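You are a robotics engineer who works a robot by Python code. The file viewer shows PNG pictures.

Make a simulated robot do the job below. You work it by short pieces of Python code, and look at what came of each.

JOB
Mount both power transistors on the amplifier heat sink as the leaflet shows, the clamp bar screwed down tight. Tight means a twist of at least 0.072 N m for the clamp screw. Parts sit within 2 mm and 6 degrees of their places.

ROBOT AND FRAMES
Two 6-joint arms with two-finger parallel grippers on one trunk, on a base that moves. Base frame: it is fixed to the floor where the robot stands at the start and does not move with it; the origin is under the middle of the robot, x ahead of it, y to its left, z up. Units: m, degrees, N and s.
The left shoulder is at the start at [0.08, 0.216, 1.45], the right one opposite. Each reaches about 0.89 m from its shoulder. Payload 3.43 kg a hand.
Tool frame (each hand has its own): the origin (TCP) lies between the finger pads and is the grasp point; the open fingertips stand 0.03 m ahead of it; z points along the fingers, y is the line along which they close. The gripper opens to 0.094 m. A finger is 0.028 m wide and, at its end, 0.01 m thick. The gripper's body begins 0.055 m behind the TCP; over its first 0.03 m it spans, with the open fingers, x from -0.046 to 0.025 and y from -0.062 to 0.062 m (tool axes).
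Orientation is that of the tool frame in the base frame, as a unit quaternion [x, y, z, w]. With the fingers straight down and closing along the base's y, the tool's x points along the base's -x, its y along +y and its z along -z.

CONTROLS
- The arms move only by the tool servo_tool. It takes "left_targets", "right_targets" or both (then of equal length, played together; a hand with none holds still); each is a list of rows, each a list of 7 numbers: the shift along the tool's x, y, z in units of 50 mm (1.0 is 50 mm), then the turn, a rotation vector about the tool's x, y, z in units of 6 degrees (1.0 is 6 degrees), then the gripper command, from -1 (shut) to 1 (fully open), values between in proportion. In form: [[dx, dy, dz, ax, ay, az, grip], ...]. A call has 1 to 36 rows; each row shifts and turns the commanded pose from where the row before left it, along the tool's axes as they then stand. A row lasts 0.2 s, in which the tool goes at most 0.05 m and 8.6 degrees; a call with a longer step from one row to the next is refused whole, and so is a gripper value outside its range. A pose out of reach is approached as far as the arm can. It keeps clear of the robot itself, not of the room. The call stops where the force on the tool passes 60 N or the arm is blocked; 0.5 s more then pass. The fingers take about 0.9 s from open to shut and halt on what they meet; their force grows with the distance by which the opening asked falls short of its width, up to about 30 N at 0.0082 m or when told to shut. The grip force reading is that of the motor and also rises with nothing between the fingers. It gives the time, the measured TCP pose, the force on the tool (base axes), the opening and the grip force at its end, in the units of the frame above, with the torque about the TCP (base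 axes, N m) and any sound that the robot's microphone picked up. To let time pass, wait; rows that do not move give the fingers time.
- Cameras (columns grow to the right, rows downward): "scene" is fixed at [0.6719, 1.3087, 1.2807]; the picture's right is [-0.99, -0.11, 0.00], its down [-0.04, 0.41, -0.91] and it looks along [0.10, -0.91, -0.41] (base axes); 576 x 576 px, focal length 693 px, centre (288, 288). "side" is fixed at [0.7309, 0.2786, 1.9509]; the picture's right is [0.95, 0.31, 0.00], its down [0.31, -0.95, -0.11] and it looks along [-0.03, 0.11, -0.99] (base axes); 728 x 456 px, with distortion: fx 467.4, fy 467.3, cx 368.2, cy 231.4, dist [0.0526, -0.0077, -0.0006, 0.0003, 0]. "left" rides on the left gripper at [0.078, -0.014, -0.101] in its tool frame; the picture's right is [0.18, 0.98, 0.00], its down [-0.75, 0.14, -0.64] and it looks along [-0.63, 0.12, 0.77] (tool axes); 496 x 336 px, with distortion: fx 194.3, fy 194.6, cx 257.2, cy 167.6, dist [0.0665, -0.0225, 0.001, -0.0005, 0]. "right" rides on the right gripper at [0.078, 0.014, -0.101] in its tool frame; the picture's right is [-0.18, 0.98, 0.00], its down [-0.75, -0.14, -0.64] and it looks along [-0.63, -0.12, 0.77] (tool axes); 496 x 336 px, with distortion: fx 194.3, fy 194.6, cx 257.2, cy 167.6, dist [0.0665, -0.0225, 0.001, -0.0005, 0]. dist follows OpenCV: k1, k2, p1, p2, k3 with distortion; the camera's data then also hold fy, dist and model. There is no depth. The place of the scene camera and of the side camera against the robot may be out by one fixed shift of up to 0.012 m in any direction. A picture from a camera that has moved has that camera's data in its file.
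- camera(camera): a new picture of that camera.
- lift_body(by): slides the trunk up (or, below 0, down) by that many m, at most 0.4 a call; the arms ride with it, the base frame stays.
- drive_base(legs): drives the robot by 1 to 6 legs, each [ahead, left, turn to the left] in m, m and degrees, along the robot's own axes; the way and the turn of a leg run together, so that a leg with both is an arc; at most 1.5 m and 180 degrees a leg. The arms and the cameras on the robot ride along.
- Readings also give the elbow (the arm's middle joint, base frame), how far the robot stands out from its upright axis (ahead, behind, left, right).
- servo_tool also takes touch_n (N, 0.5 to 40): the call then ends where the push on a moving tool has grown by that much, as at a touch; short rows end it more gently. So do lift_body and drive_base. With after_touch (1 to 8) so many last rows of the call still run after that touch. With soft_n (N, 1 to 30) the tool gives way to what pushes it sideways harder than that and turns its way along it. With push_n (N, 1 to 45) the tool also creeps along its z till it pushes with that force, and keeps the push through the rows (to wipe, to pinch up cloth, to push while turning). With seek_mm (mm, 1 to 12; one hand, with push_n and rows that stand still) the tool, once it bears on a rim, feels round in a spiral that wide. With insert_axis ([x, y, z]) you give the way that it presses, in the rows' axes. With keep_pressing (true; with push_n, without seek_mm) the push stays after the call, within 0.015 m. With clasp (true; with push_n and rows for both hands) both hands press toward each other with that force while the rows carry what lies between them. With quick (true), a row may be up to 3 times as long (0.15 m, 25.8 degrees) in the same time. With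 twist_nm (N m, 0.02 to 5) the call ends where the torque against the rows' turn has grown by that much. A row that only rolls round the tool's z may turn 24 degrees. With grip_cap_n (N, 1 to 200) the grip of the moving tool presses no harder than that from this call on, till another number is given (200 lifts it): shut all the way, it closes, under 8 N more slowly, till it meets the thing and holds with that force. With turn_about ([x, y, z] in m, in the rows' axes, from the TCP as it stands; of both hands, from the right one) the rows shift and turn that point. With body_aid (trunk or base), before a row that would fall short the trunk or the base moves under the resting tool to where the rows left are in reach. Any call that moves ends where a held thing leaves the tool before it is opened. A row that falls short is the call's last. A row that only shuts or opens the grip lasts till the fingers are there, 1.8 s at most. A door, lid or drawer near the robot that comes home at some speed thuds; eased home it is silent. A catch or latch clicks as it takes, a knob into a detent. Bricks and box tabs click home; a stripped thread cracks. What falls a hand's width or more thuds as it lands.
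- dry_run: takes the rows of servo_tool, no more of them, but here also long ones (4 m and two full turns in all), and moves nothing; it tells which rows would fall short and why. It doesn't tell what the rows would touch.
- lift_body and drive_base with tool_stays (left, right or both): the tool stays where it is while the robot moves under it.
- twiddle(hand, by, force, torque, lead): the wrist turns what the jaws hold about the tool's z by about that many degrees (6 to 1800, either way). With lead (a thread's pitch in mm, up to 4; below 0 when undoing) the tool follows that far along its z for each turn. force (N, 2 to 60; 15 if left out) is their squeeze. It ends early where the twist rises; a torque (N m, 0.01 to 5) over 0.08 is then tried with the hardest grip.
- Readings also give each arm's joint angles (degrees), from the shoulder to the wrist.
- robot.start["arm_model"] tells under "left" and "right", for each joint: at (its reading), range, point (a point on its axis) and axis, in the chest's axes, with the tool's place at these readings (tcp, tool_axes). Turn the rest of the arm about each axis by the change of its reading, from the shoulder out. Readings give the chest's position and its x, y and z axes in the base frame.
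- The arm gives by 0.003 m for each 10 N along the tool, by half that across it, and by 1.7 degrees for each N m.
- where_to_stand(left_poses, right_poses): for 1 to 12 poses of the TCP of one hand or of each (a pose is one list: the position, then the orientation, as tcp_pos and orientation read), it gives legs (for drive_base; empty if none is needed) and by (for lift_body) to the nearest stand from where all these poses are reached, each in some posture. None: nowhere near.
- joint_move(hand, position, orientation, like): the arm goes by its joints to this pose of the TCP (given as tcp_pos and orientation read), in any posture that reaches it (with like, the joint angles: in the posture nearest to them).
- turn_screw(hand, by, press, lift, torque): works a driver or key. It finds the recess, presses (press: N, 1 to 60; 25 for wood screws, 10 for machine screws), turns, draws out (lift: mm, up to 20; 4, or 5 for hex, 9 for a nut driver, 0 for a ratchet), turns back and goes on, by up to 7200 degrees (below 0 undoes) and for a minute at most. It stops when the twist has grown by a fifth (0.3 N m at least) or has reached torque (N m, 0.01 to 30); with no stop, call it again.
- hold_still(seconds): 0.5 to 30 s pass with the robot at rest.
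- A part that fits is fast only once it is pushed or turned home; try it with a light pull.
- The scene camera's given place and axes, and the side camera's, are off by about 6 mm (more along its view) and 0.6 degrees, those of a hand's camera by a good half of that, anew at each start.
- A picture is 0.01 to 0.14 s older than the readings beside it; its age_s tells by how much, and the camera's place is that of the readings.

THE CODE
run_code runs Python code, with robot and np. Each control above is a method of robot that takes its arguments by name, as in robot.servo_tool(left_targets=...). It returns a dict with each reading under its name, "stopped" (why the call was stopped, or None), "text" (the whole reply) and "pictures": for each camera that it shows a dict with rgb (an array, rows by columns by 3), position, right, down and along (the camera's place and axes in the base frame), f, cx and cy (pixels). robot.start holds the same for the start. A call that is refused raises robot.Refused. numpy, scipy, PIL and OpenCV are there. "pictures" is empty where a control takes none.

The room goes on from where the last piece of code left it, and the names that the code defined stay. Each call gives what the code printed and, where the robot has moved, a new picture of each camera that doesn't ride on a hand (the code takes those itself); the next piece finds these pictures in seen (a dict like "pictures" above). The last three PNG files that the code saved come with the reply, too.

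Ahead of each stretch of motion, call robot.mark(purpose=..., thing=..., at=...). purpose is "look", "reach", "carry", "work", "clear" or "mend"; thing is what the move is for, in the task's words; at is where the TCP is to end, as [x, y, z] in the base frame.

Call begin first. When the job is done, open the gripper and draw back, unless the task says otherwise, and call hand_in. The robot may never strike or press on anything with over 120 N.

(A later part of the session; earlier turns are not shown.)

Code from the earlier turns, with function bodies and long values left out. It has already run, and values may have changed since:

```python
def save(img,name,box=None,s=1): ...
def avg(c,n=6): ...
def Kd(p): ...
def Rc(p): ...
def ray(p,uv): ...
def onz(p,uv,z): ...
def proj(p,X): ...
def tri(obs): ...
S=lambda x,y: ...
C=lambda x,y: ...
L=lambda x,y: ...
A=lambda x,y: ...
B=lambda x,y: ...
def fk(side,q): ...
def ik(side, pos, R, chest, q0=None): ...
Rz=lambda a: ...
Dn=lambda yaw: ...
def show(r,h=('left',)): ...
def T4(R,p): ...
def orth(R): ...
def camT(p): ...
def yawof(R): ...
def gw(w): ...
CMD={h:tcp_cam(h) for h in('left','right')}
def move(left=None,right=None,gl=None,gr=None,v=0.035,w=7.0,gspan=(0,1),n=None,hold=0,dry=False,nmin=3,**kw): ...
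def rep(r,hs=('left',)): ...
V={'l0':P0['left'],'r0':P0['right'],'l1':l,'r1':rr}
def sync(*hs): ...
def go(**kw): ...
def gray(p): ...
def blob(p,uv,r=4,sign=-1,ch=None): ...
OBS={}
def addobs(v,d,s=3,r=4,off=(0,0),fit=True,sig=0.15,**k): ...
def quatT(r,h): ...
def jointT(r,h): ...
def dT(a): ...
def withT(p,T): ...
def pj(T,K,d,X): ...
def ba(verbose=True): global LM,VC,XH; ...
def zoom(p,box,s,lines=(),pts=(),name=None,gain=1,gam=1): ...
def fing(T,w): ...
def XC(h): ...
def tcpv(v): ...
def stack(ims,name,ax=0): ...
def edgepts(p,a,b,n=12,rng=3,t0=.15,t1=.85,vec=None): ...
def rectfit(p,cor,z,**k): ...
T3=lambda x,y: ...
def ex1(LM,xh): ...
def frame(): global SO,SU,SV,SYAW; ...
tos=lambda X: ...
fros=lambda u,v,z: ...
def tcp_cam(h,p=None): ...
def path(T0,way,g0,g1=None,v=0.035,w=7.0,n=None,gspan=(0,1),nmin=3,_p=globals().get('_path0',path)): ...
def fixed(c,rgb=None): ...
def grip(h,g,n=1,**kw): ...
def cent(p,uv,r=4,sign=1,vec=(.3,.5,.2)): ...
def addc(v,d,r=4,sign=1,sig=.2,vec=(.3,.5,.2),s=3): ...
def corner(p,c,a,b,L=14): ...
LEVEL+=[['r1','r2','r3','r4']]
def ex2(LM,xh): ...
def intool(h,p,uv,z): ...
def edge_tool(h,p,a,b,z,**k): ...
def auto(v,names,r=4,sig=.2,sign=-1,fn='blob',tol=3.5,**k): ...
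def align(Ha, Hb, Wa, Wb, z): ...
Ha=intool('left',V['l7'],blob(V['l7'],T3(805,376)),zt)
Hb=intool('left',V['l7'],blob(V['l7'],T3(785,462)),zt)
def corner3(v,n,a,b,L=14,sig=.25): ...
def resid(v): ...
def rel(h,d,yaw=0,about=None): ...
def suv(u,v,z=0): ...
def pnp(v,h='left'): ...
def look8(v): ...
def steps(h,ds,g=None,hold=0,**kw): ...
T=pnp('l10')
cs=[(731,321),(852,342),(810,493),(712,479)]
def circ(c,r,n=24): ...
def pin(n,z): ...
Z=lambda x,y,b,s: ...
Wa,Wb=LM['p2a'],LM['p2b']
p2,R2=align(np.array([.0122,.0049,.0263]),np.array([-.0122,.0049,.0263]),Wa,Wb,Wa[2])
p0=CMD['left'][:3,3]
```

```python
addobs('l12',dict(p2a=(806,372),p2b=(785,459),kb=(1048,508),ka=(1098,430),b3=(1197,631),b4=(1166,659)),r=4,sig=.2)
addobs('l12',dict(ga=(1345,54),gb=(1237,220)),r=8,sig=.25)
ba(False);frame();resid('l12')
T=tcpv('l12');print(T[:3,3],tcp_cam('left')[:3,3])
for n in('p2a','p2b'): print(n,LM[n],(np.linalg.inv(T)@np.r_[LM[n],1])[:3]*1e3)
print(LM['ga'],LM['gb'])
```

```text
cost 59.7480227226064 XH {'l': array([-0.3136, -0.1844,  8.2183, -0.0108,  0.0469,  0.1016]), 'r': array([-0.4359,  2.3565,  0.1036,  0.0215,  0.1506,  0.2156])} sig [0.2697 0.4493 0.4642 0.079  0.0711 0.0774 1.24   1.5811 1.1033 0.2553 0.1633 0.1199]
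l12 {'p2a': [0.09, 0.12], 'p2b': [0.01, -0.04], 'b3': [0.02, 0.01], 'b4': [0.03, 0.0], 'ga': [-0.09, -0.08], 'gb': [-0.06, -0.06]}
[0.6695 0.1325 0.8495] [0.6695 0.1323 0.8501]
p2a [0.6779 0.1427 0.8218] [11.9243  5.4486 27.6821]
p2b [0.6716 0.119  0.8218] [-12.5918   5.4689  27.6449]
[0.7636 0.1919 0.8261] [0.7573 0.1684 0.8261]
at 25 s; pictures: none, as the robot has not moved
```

```python
T=tcpv('l12');off=T[:3,3]-CMD['left'][:3,3];print('off',off*1e3)
CMD['left']=T4(CMD['left'][:3,:3],T[:3,3])
r=steps('left',[T[:3,:3]@np.array([-.0003,.0005,.0013])],hold=1)
r=grip('left',-1,grip_cap_n=15)
V['l13']=avg('left')
addobs('l13',dict(kb=(1048,508),ka=(1098,430),b3=(1197,631),b4=(1166,659)),r=4,sig=.2) if False else None
auto('l13',['b3','b4'],r=4);auto('l13',['ga','gb'],r=8,sig=.25,tol=5)
T13=pnp('l13');resid('l13')
for n in('p2a','p2b'): print(n,(np.linalg.inv(T13)@np.r_[LM[n],1])[:3]*1e3)
zt=np.mean([(np.linalg.inv(T13)@np.r_[LM[n],1])[2] for n in('p2a','p2b')])
def holes(v,zt,g=((.0122,.0049),(-.0122,.0049)),r=4):
    q=withT(V[v],XC('left'));o=[]
    for x in g:
        u=blob(q,proj(q,[*x,zt])[0],r);u=blob(q,u,r);o.append(onz(q,u,zt))
    print('holes',np.round(np.array(o)*1e3,2).tolist(),'%.2f'%(1e3*np.linalg.norm(o[0]-o[1])));return o
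Ha,Hb=holes('l13',zt)
p,R=align(Ha,Hb,LM['n3'],LM['n4'],SO[2]+0.0125)
robot.mark(purpose='carry',thing='second insulating pad',at=p.tolist())
p0=CMD['left'][:3,3]
if r['left_gripper_width']>0.02:
    r=go(left=[(p0+[0.001,0.002,.03],CMD['left'][:3,:3]),((0.715,0.22,0.915),R),((0.768,0.325,0.916),R),(p+[0,0,.012],R),(p+[0,0,.004],R),(p,R)],v=0.028,hold=3)
V['l14']=avg('left');save(V['l14']['rgb'],'a.png',None,3)
```

```text
off [-0.4353  0.4217  1.6106]
t 25.7 stopped None
left [0.6688 0.1322 0.8474] [0.793, 0.609, 0.002, -0.001] F [0.1, 0.3, 0.3] M [0.0, -0.01, 0.03] w 0.0401 g 0.1 q [-33.7, 15.4, 0.0, 70.8, -0.2, -86.2, -76.6]
chest [0.2159, 0.1217, 1.4489] [0.2138, 0.1235, 5.4]
  bycam [0.6686 0.1316 0.8475] yaw -104.98 z [ 0.003   0.0033 -1.    ] cam-cmd mm [-1.36 -0.47 -0.64] deg [ 0.19 -0.17  0.08]
  > left joints allow a turn about the tool's z of: [90.0, -250.0]
t 26.9 stopped None
left [0.6703 0.1327 0.8473] [0.793, 0.609, 0.001, -0.001] F [-0.4, -0.5, -0.2] M [0.02, 0.02, 0.04] w 0.0263 g 13.6 q [-33.7, 15.6, 0.0, 70.6, -0.2, -86.2, -76.7]
chest [0.216, 0.1218, 1.4489] [0.2138, 0.1235, 5.4]
  bycam [0.6701 0.1315 0.8469] yaw -105.07 z [ 0.0001  0.0016 -1.    ] cam-cmd mm [ 0.13 -0.64 -1.29] deg [ 0.09 -0.01 -0.  ]
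  > left joints allow a turn about the tool's z of: [90.0, -250.0]
l13 pnp [ 1.04  0.04 -0.69 -0.02  0.01  0.  ] cost 1.8
l13 {'b3': [-0.12, 0.04], 'b4': [0.1, 0.01], 'ga': [0.04, -0.04], 'gb': [-0.01, -0.01]}
p2a [11.7935  4.6144 25.7716]
p2b [-12.7226   4.6599  25.7555]
holes [[11.84, 5.27, 25.76], [-12.61, 5.29, 25.76]] 24.45
t 30.2 stopped None
left [0.7789 0.3486 0.8837] [0.793, 0.609, 0.0, 0.001] F [0.1, 0.5, -0.4] M [-0.01, -0.01, 0.03] w 0.026 g 13.5 q [-4.8, 25.0, 0.0, 62.8, 0.0, -87.8, -105.6]
chest [0.2159, 0.1219, 1.4489] [0.2138, 0.1235, 5.4]
  bycam [0.7793 0.3498 0.8834] yaw -105.09 z [ 0.001   0.0008 -1.    ] cam-cmd mm [ 1.08  0.45 -1.45] deg [ 0.05 -0.06  0.05]
  > left joints allow a turn about the tool's z of: [60.0, -270.0]
at 30 s; pictures: scene, side, a.png
```

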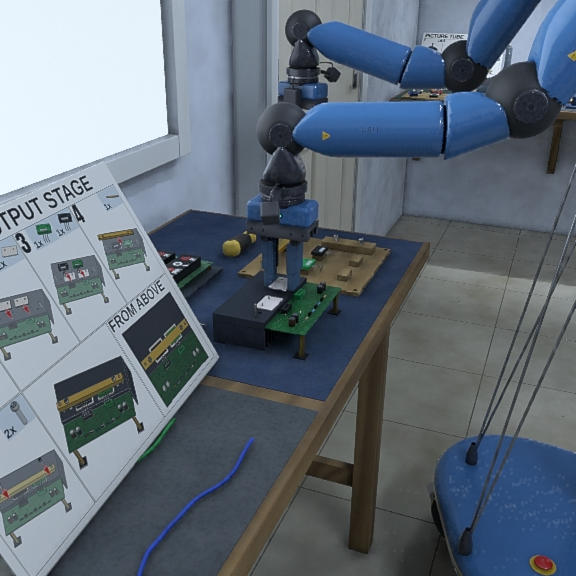

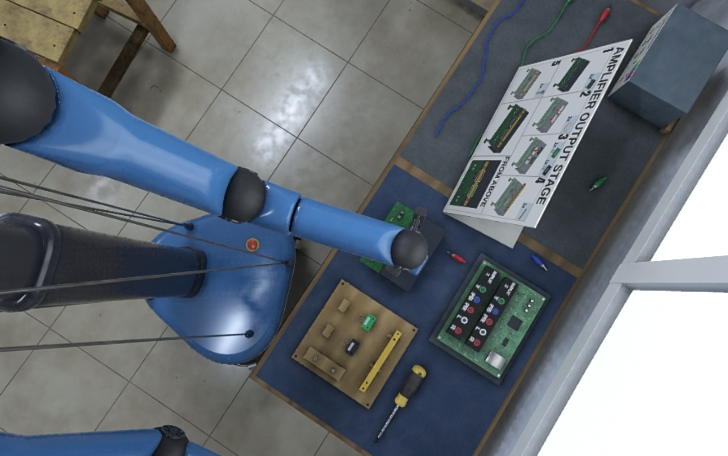

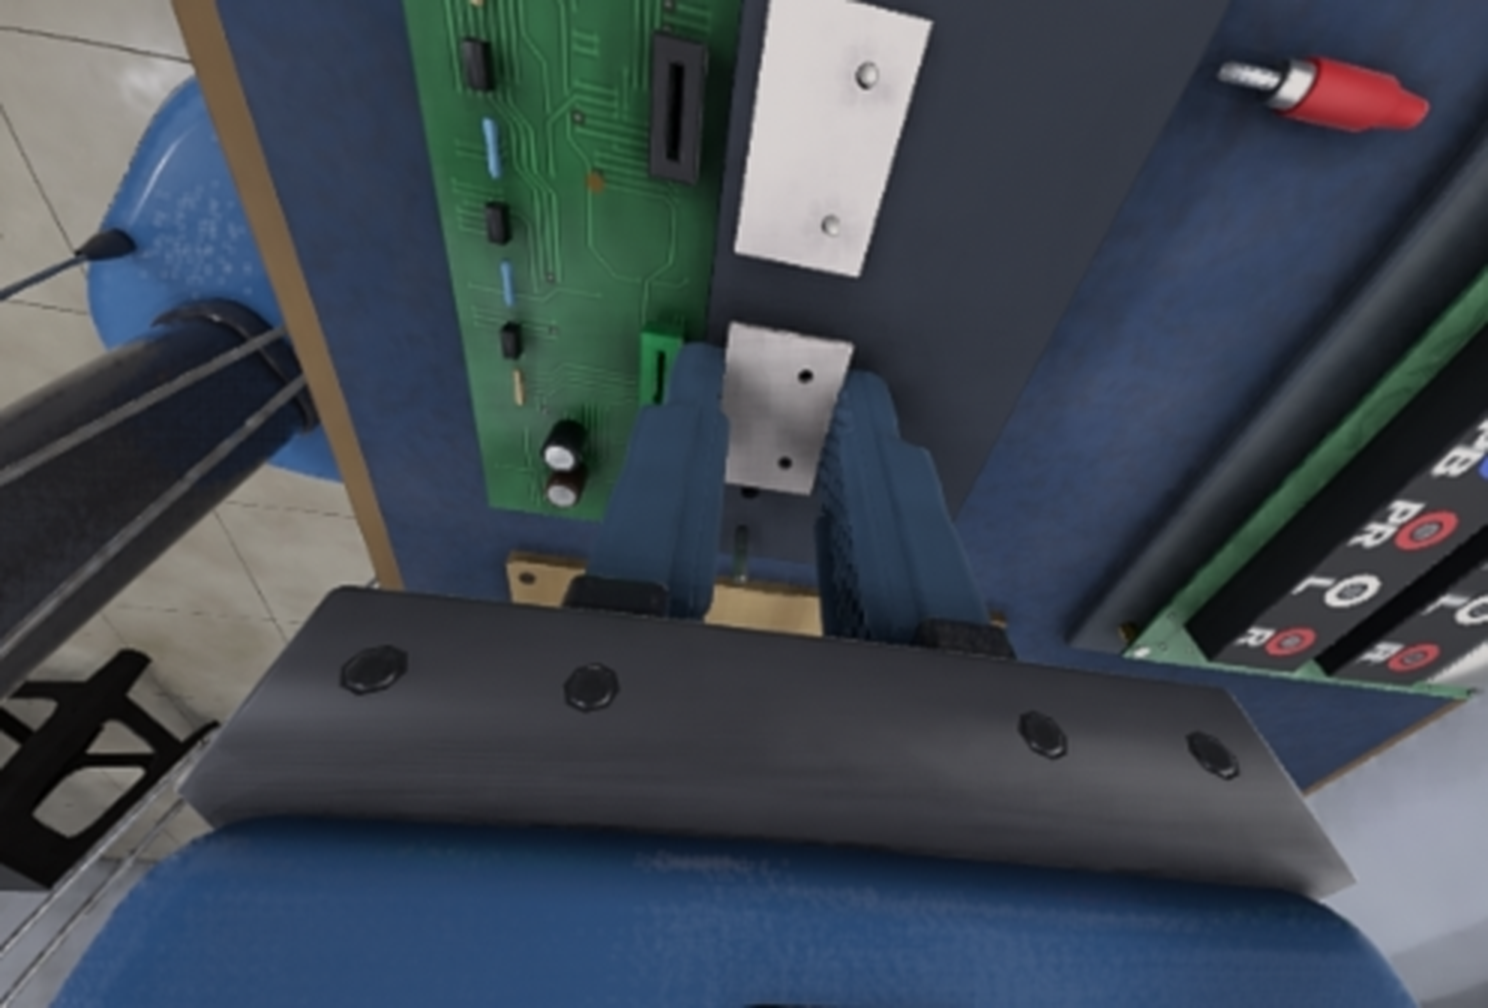

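```python
for v,d in dict(l7=dict(k1=(552,313),k2=(559,398),k3=(563,467)),l8=dict(k1=(506,342),k2=(518,434),k3=(527,506)),l14=dict(k1=(478,64),k2=(497,222),k3=(511,341)),l1=dict(k1=(552,129),k2=(484,86),k3=(410,40)),l2=dict(k1=(620,215),k2=(553,192),k3=(483,167)),l3=dict(k1=(854,261),k2=(779,288),k3=(706,314))).items():
    for n,xy in d.items(): addc(v,{n:xy},r={'l14':dict(k1=12,k2=10,k3=8)[n],'l7':7,'l8':8}.get(v,5),sign=-1,vec=(0,1,0),sig=.4)
LEVEL+=[['k1','k2','k3']]
def feat14(v):
    auto(v,['r2'],r=13,sign=1,fn='cent',vec=(.5,0,.5),sig=.4);auto(v,['r3','r4'],r=10,sign=1,fn='cent',vec=(.5,0,.5),sig=.35)
    auto(v,['cu'],r=5,sign=1,fn='cent',vec=(1,-.6,0),sig=.2);auto(v,['t1'],r=5,sig=.2)
    auto(v,['sB'],r=17,fn='cent',sig=5) if False else None
    corner3(v,'pcbNR',SV*.01,SU*.01,sig=.2)
feat14('l14')
ba(False);frame();resid('l14')
T=tcpv('l14');Ha,Hb=holes('l14',zt)
for H_,n in((Ha,'n3'),(Hb,'n4')): print(tos(T[:3,:3]@H_+T[:3,3]),tos(LM[n]))
zoom(VC['l14'],(200,0,330,200),7,[circ(pin(n,z),.0013) for n in('n1','n2') for z in(0.002,.007)]+[circ(pin('holeR',0),.002),circ(pin('gR',0),.002),circ(pin('gR',.02),.002)],[LM['sB'],LM['sG']],name='a.png',gam=.7)
```

```text
far l7 k1 [ 1.1983 -0.5801]
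far l14 k1 [2.7615 1.0684]
far l14 k2 [ 1.7452 -0.2257]
far l14 k3 [ 1.1088 -0.7003]
cost 65.92423459327325 XH {'l': array([-0.28  , -0.2703,  8.1472, -0.0292,  0.067 ,  0.0995]), 'r': array([-0.6651,  2.2162,  0.128 , -0.003 ,  0.1634,  0.2161])} sig [0.2665 0.4382 0.4566 0.0732 0.0663 0.0735 1.2292 1.5701 1.0884 0.2541 0.1618 0.1191]
l14 {'r2': [-0.11, 0.39], 'r3': [0.06, -0.01], 'r4': [0.35, -0.36], 'cu': [-0.02, -0.02], 't1': [0.07, 0.08], 'pcbNR': [-0.12, 0.02]}
holes [[12.03, 5.24, 25.76], [-12.34, 5.48, 25.76]] 24.37
[  5.9099 -14.6538  11.3748] [  4.8525 -14.8036   4.4379]
[  6.1983 -39.0214  11.3659] [  4.892  -39.1236   4.369 ]
at 30 s; pictures: a.png
```

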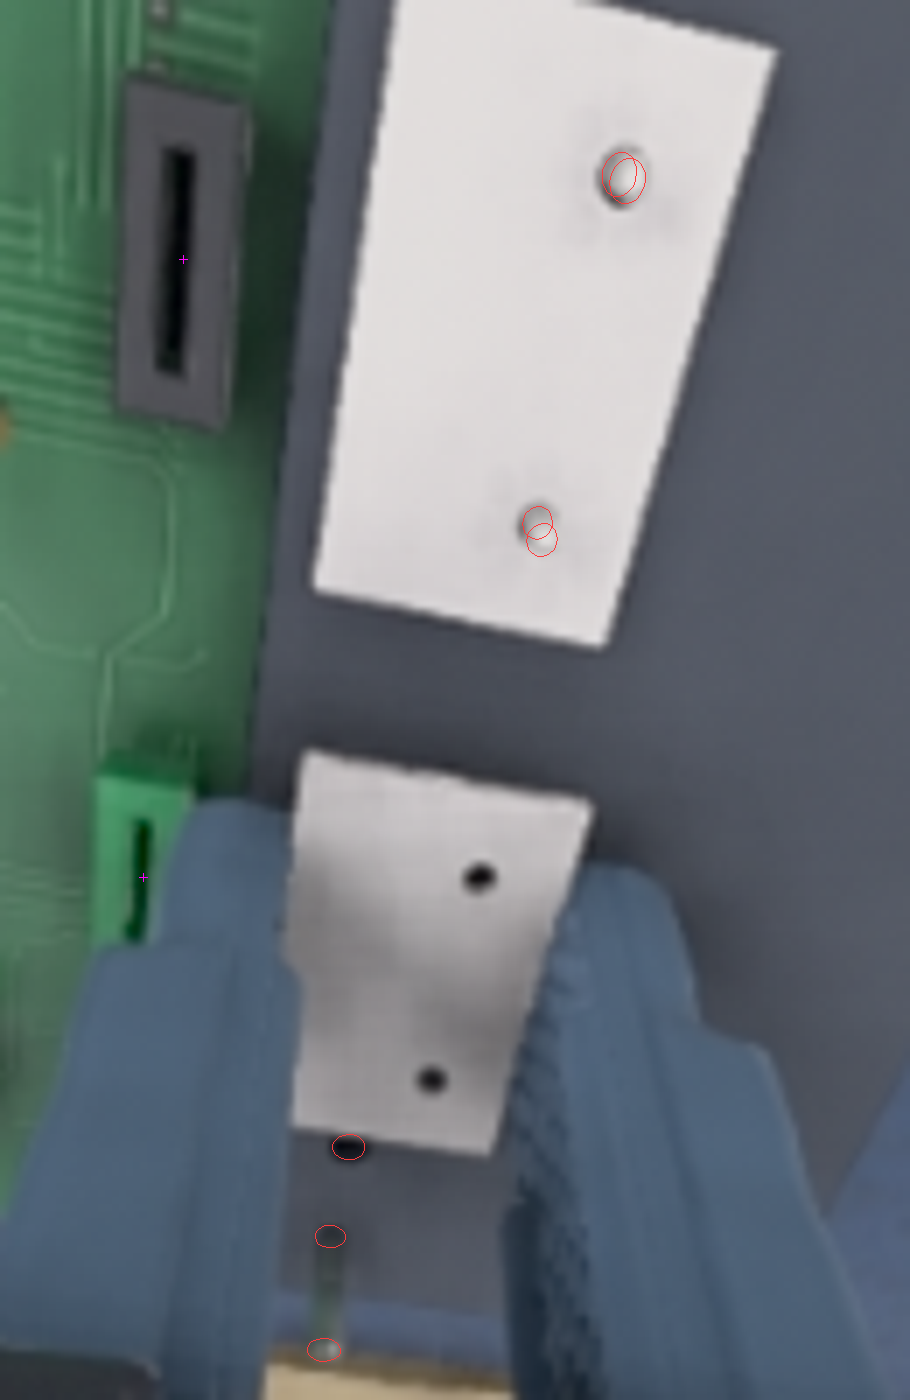

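```python
def look14(v):
    V[v]=avg('left',8)
    for it in range(2): feat14(v);T=pnp(v)
    resid(v)
    for H_,n in((Ha,'n3'),(Hb,'n4')): print(tos(T[:3,:3]@H_+T[:3,3]),tos(LM[n]))
    return T
r=go(left=rel('left',suv(-1.1,-0.1,-1.5),yaw=-0.4),n=2,hold=3)
T=look14('l15')
```

```text
t 31.3 stopped None
left [0.7777 0.3496 0.882 ] [0.796, 0.605, 0.001, -0.001] F [0.8, 0.1, -0.5] M [-0.02, -0.01, 0.0] w 0.026 g 13.5 q [-4.7, 24.7, 0.0, 63.0, 0.0, -87.7, -106.1]
chest [0.216, 0.1218, 1.4489] [0.2138, 0.1235, 5.4]
  bycam [0.7772 0.3497 0.8805] yaw -105.63 z [ 0.0019  0.0018 -1.    ] cam-cmd mm [ 0.01  0.22 -2.83] deg [ 0.1  -0.11 -0.09]
  > left joints allow a turn about the tool's z of: [60.0, -270.0]
corner far [ 0.1809 -1.5866]
l15 pnp [-0.56  0.3  -1.41  0.03 -0.08 -0.04] cost 5.9
l15 pnp [-0.55  0.32 -1.48  0.03 -0.07 -0.04] cost 5.8
l15 {'r2': [-0.24, 0.16], 'r3': [0.13, -0.28], 'r4': [0.38, 0.63], 'cu': [-0.02, -0.07], 't1': [-0.02, 0.19], 'pcbNR': [-0.03, -0.08]}
[  4.0458 -15.074    9.8361] [  4.8525 -14.8036   4.4379]
[  4.1039 -39.4433   9.8138] [  4.892  -39.1236   4.369 ]
at 31 s; pictures: scene, side
```

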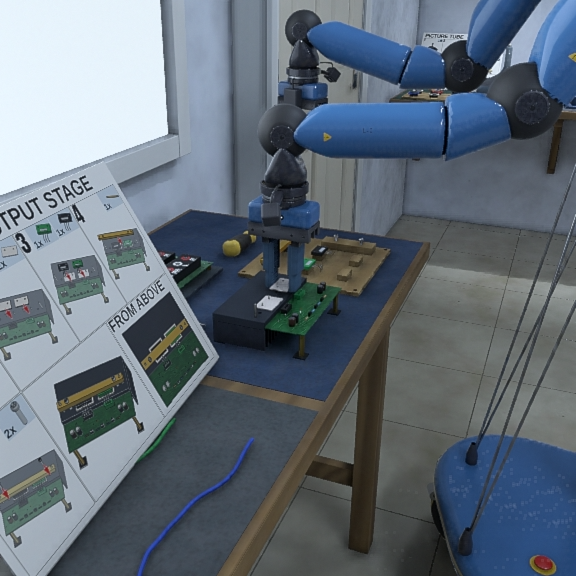

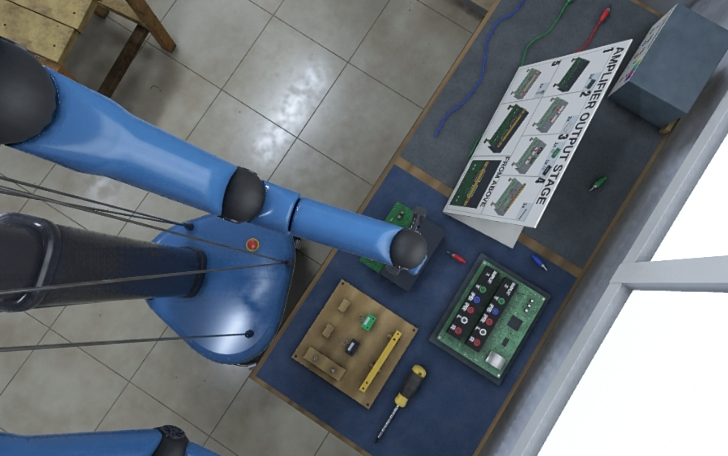

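```python
r=steps('left',[suv(.6,.25,-.4),suv(0,0,-.6)]+[suv(0,0,-.9)]*4,touch_n=3,hold=2)
T=look14('l16')
stack([zoom(V['l15'],(240,105,290,175),14),zoom(V['l16'],(240,105,290,175),14)],'a.png',1)
```

```text
t 33.1 stopped None
left [0.7783 0.3482 0.8775] [0.796, 0.605, 0.0, -0.002] F [-0.4, 0.8, 2.7] M [0.05, 0.06, -0.03] w 0.026 g 13.7 q [-4.8, 25.1, 0.0, 61.7, 0.0, -86.9, -106.1]
chest [0.2157, 0.1217, 1.4489] [0.2138, 0.1235, 5.4]
  bycam [0.7779 0.348  0.8781] yaw -105.57 z [-0.002   0.0007 -1.    ] cam-cmd mm [ 0.06 -1.58 -0.72] deg [ 0.04  0.11 -0.03]
  > left joints allow a turn about the tool's z of: [60.0, -270.0]
l16 pnp [ 1.07 -0.18  0.05 -0.    0.01 -0.03] cost 3.0
l16 pnp [ 1.07 -0.19  0.05 -0.    0.01 -0.03] cost 3.1
l16 {'r2': [-0.05, -0.1], 'r3': [0.05, 0.45], 'r4': [0.38, 0.13], 'cu': [-0.07, -0.11], 't1': [0.04, 0.07], 'pcbNR': [-0.07, -0.12]}
[  4.5857 -14.9349   5.7952] [  4.8525 -14.8036   4.4379]
[  4.6624 -39.3042   5.7873] [  4.892  -39.1236   4.369 ]
at 33 s; pictures: scene, side, a.png
```

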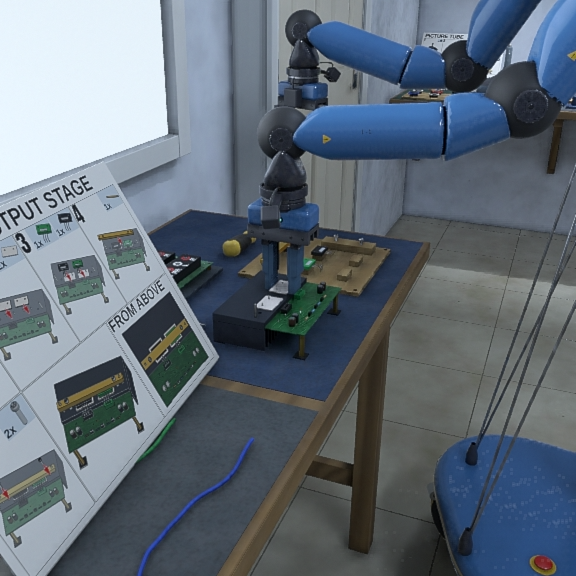

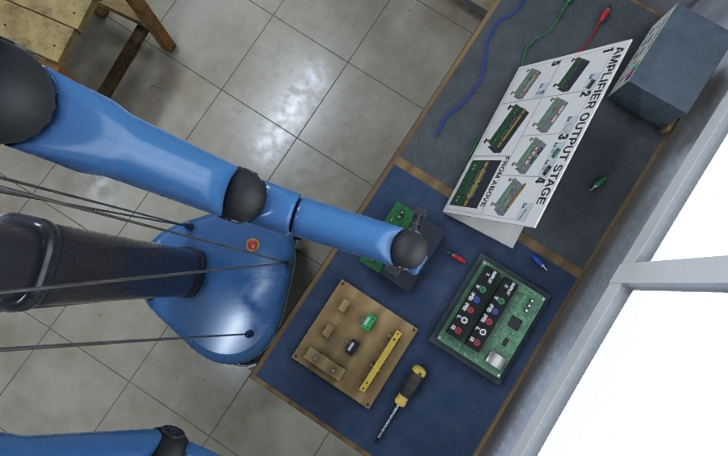

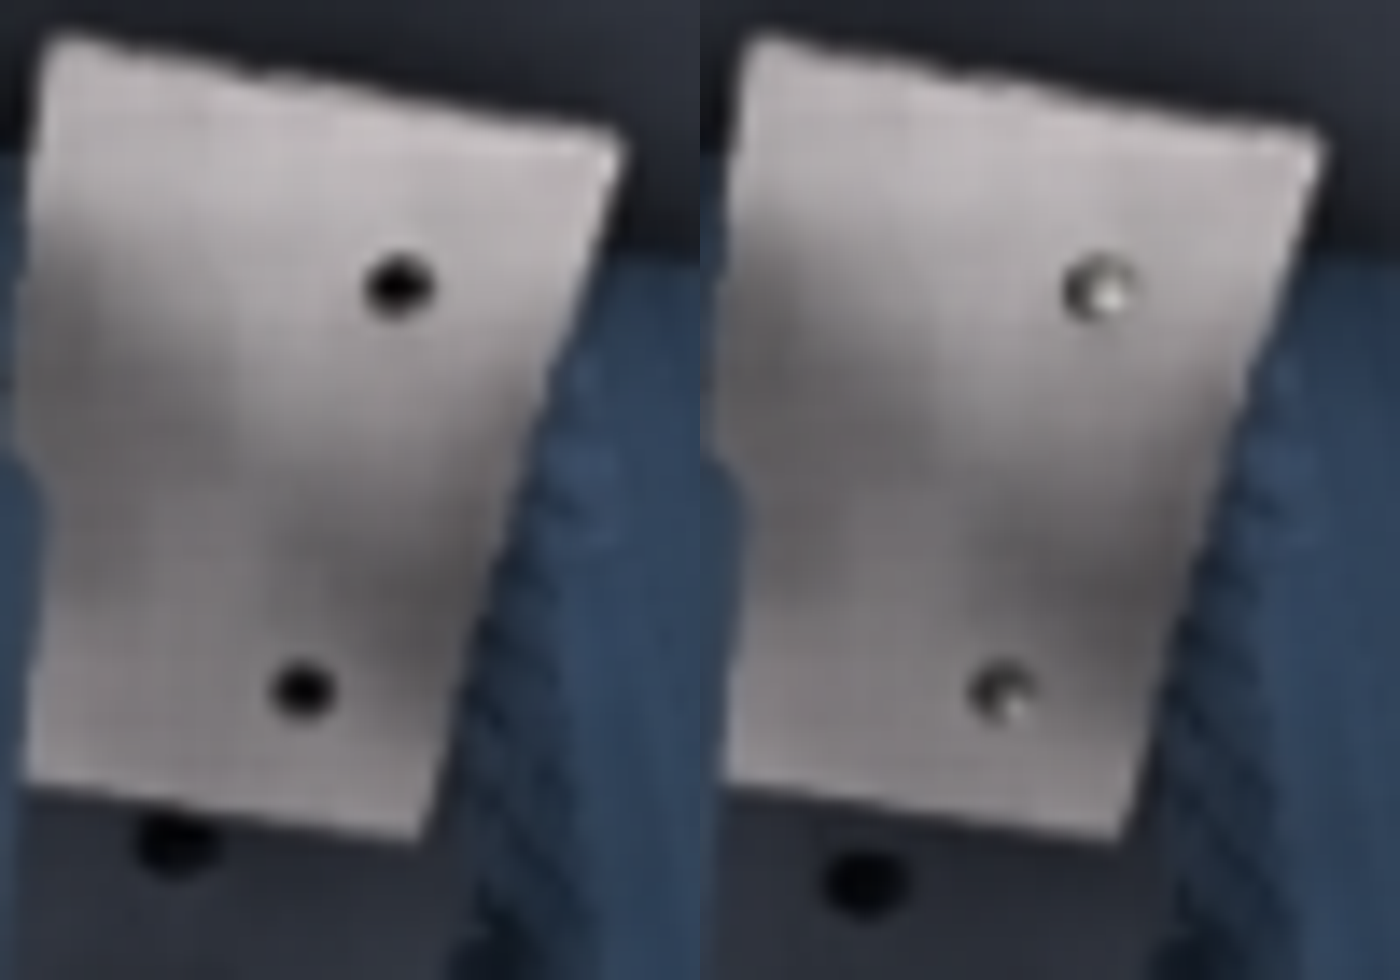

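```python
robot.mark(purpose='clear',thing='second insulating pad',at=[0.778,0.349,0.878])
r=grip('left',gw(0.036))
V['l17']=avg('left');VC['l17']=withT(V['l17'],camT(VC['l16']))
c=rectfit(VC['l17'],[T3(731,319),T3(851,341),T3(808,488),T3(707,473)],SO[2]+.002)
print(np.round([tos(np.r_[x,0])[:2] for x in c],2).tolist())
for n in('ga','gb'): print(n,LM[n],tos(LM[n]))
zg=LM['ga'][2]
for n,uv in(('ka',OBS['l12','ka'][0]),('kb',OBS['l12','kb'][0])): LM[n]=onz(VC['l12'],uv,zg);print(n,LM[n],tos(LM[n]))
zoom(VC['l12'],(340,0,480,100),10,name='a.png',gam=.7);zoom(VC['l12'],(300,115,390,185),14,name='b.png',gam=.6)
stack([zoom(V['l17'],(225,95,305,185),8,gam=.7),zoom(V['l2'],(0,40,60,100),12,gam=.7)],'c.png',1)
```

```text
t 33.9 stopped None
left [0.7773 0.3496 0.8784] [0.796, 0.605, -0.001, -0.002] F [-1.8, 0.3, 3.3] M [0.04, 0.15, -0.06] w 0.0364 g 0.8 q [-4.8, 25.2, 0.0, 61.5, -0.1, -87.0, -106.1]
chest [0.2161, 0.1214, 1.4504] [0.2138, 0.1235, 5.4]
  bycam [0.7769 0.3488 0.8782] yaw -105.56 z [-0.0033 -0.0001 -1.    ] cam-cmd mm [-0.86 -0.76 -0.55] deg [-0.    0.19 -0.02]
  > left joints allow a turn about the tool's z of: [60.0, -270.0]
[[-12.7, -5.92], [14.64, -6.19], [14.37, -48.5], [-12.93, -48.58]]
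ga [0.7637 0.1917 0.8258] [  26.7642 -182.5357  -20.6042]
gb [0.7574 0.1683 0.8258] [  26.7987 -206.8611  -20.6093]
ka [0.7455 0.1242 0.8258] [  26.8182 -252.5261  -20.6042]
kb [0.7392 0.1006 0.8258] [  26.9044 -276.9532  -20.6042]
at 34 s; pictures: scene, side, a.png, b.png, c.png
```

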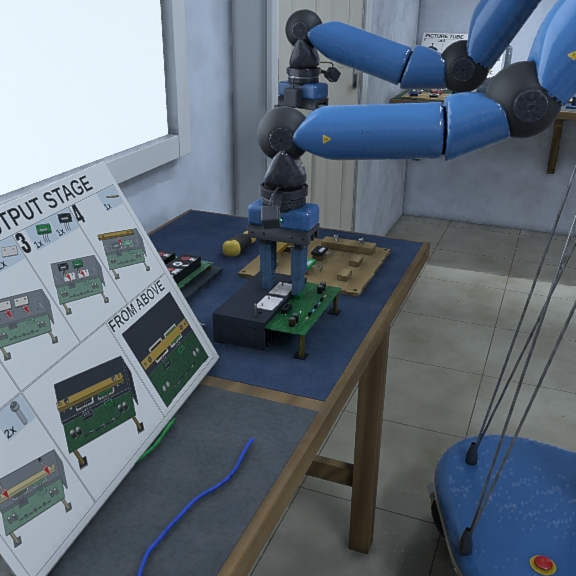

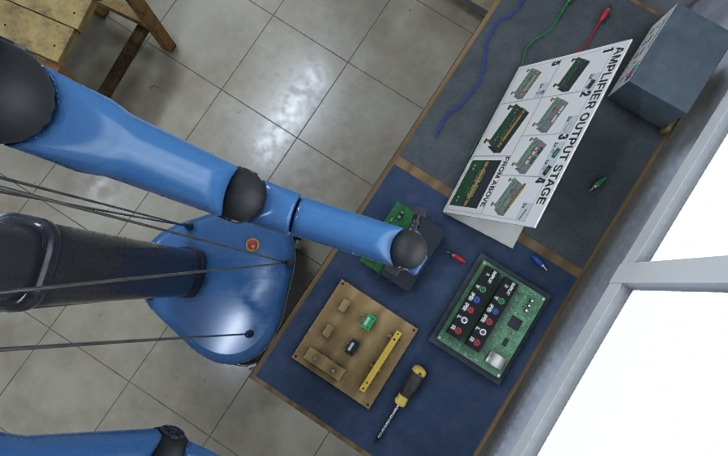

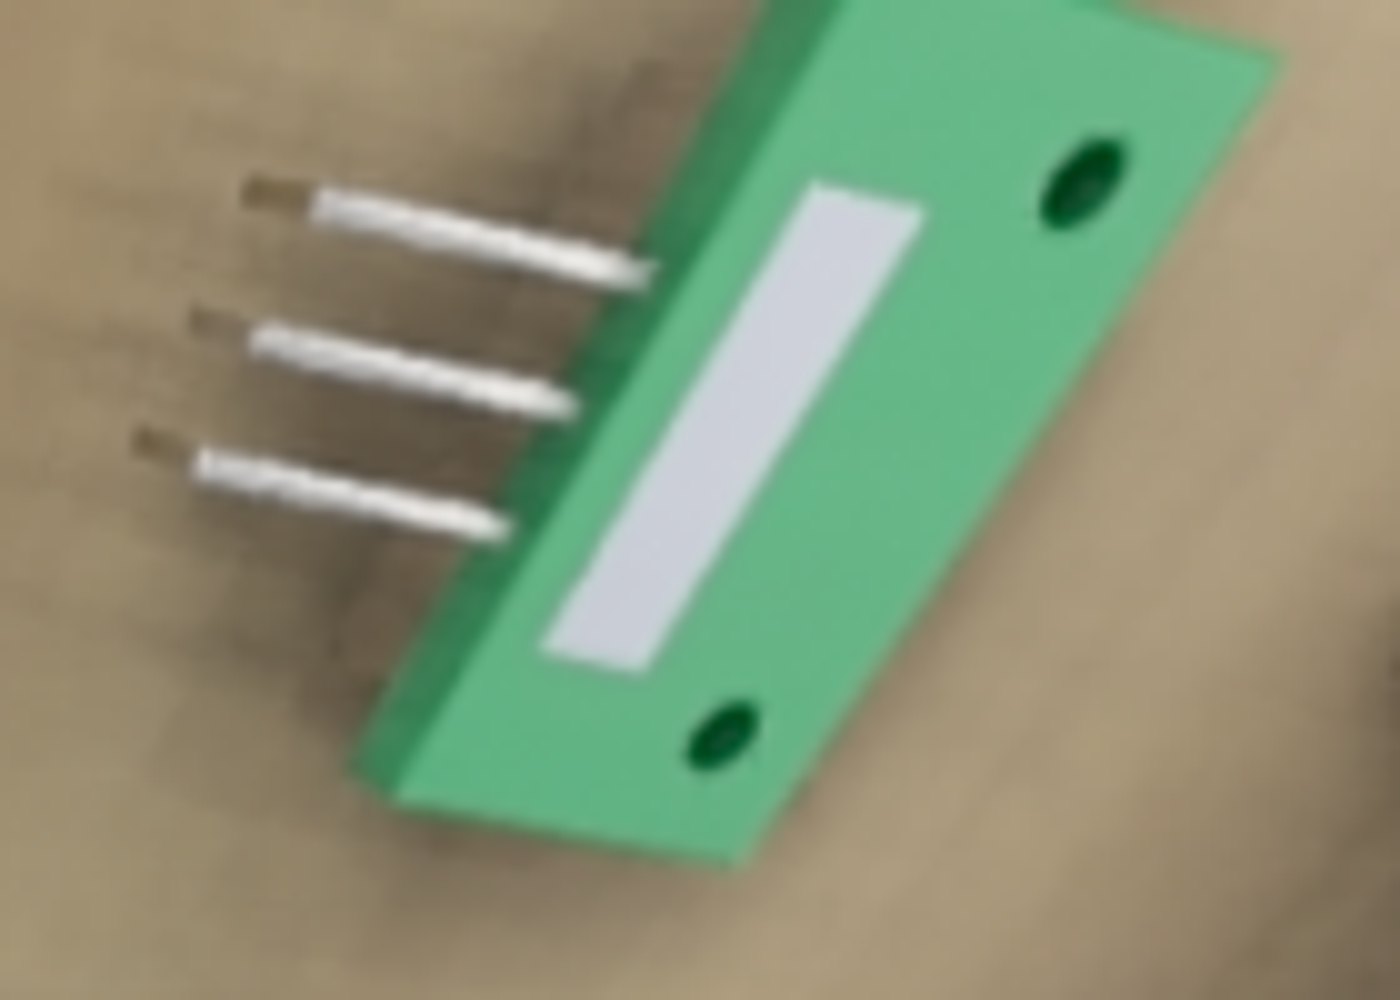

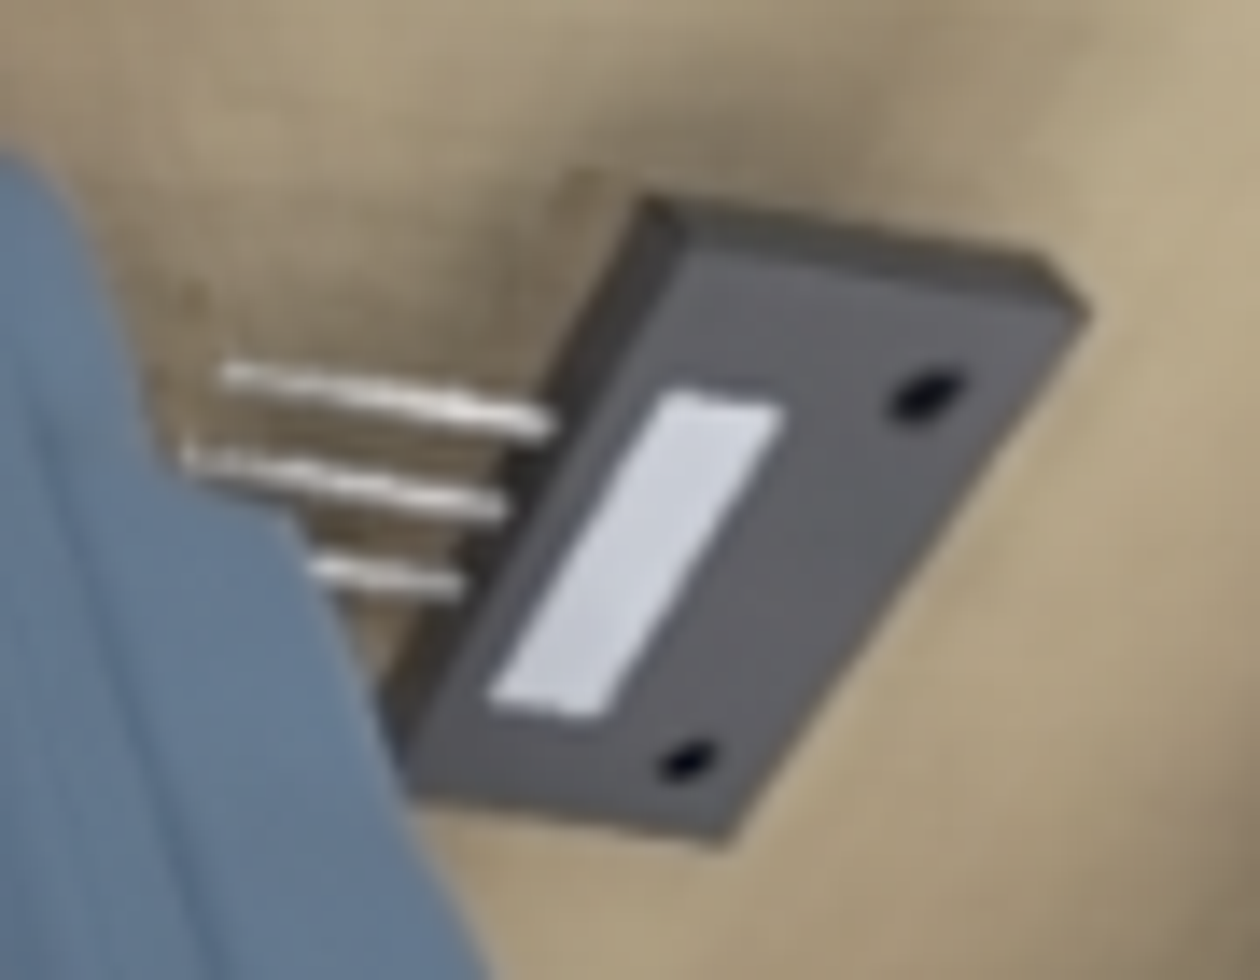

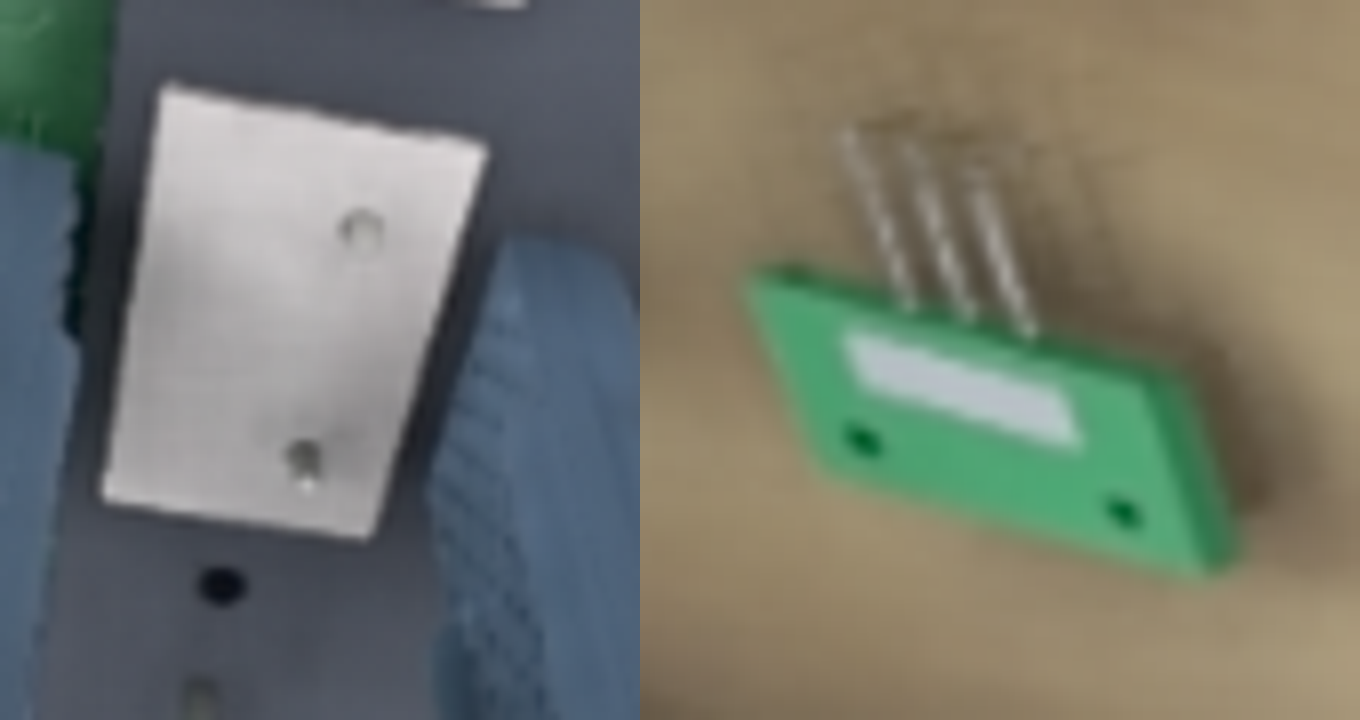

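```python
b12=(340,0)
top=[onz(VC['l12'],Z(x,y,b12,10),zg) for x,y in((1283,55),(742,868),(395,800))];print([np.round(tos(t)-tos((LM['ga']+LM['gb'])/2),1) for t in top])
for a,b in(((310,205),(985-640,175)),((250,338),(915-640,148)),((192,463),(850-640,128))):
    X,e=tri([(VC['l12'],Z(*a,b12,10)),(VC['l2'],Z(*b,(0,40),12))]);print('bend',np.round(tos(X)-tos((LM['ga']+LM['gb'])/2),1),e)
for zz in(-3,-12,-14): print(zz,np.round(tos(onz(VC['l12'],Z(255,338,b12,10),zg+zz/1e3))-tos((LM['ga']+LM['gb'])/2),1),np.round(tos(onz(VC['l12'],Z(195,318,b12,10),zg+zz/1e3))-tos((LM['ga']+LM['gb'])/2),1))
CMD['left'][:3,3]+=np.array([.0004,0,-.001])
TA=np.array([-.0049,.0122,.0262]);TB=np.array([-.0049,-.0122,.0262])
pg,Rg=align(TA,TB,LM['ga'],LM['gb'],LM['ga'][2]);print(pg,yawof(Rg))
robot.mark(purpose='reach',thing='green transistor',at=pg.tolist())
p0=CMD['left'][:3,3];R0=CMD['left'][:3,:3]
r=go(left=[(p0+[0,0,.02],R0),(p0+[-.003,-.02,.04],Dn(-95)),((0.76,0.24,0.912),Dn(-45)),(pg+[0,0,.028],Rg),(pg+[0,0,.008],Rg),(pg,Rg)],gl=gw(0.048),gspan=(.3,1),v=0.028,w=8,hold=3)
V['l18']=avg('left');save(V['l18']['rgb'],'a.png',None,3)
zoom(fixed('scene'),(235,265,315,335),14,name='b.png',gam=.7)
```

```text
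[array([ 5.4, 18. ,  0. ]), array([  5.9, -18.2,   0. ]), array([-15.4, -18.2,   0. ])]
bend [-32.1   5.2  -5.5] [[0.7, 0.1], [-0.0, -0.3]]
bend [-32.8  -0.2  -4.6] [[0.0, 0.0], [-0.0, -0.0]]
bend [-33.1  -5.6  -4.2] [[-0.1, -0.0], [0.0, 0.0]]
-3 [-33.3  -0.1  -3. ] [-36.7   0.1  -3. ]
-12 [-29.1  -0.3 -12. ] [-32.8  -0.1 -12. ]
-14 [-28.2  -0.4 -14. ] [-31.9  -0.1 -14. ]
[0.7558 0.1813 0.852 ] -15.091758834435742
t 37.8 stopped None
left [0.7542 0.1798 0.8529] [0.134, 0.991, 0.0, 0.002] F [-0.4, -1.0, -0.2] M [0.03, -0.02, 0.03] w 0.0482 g 0.0 q [-24.2, 27.0, 0.0, 54.0, 0.0, -80.9, 3.4]
chest [0.2171, 0.1215, 1.4491] [0.2138, 0.1235, 5.4]
  bycam [0.7544 0.1803 0.8531] yaw -15.47 z [ 0.0016  0.0006 -1.    ] cam-cmd mm [-1.42 -1.02  1.08] deg [ 0.03 -0.09 -0.38]
  > left joints allow a turn about the tool's z of: [170.0, -160.0]
at 38 s; pictures: scene, side, a.png, b.png
```

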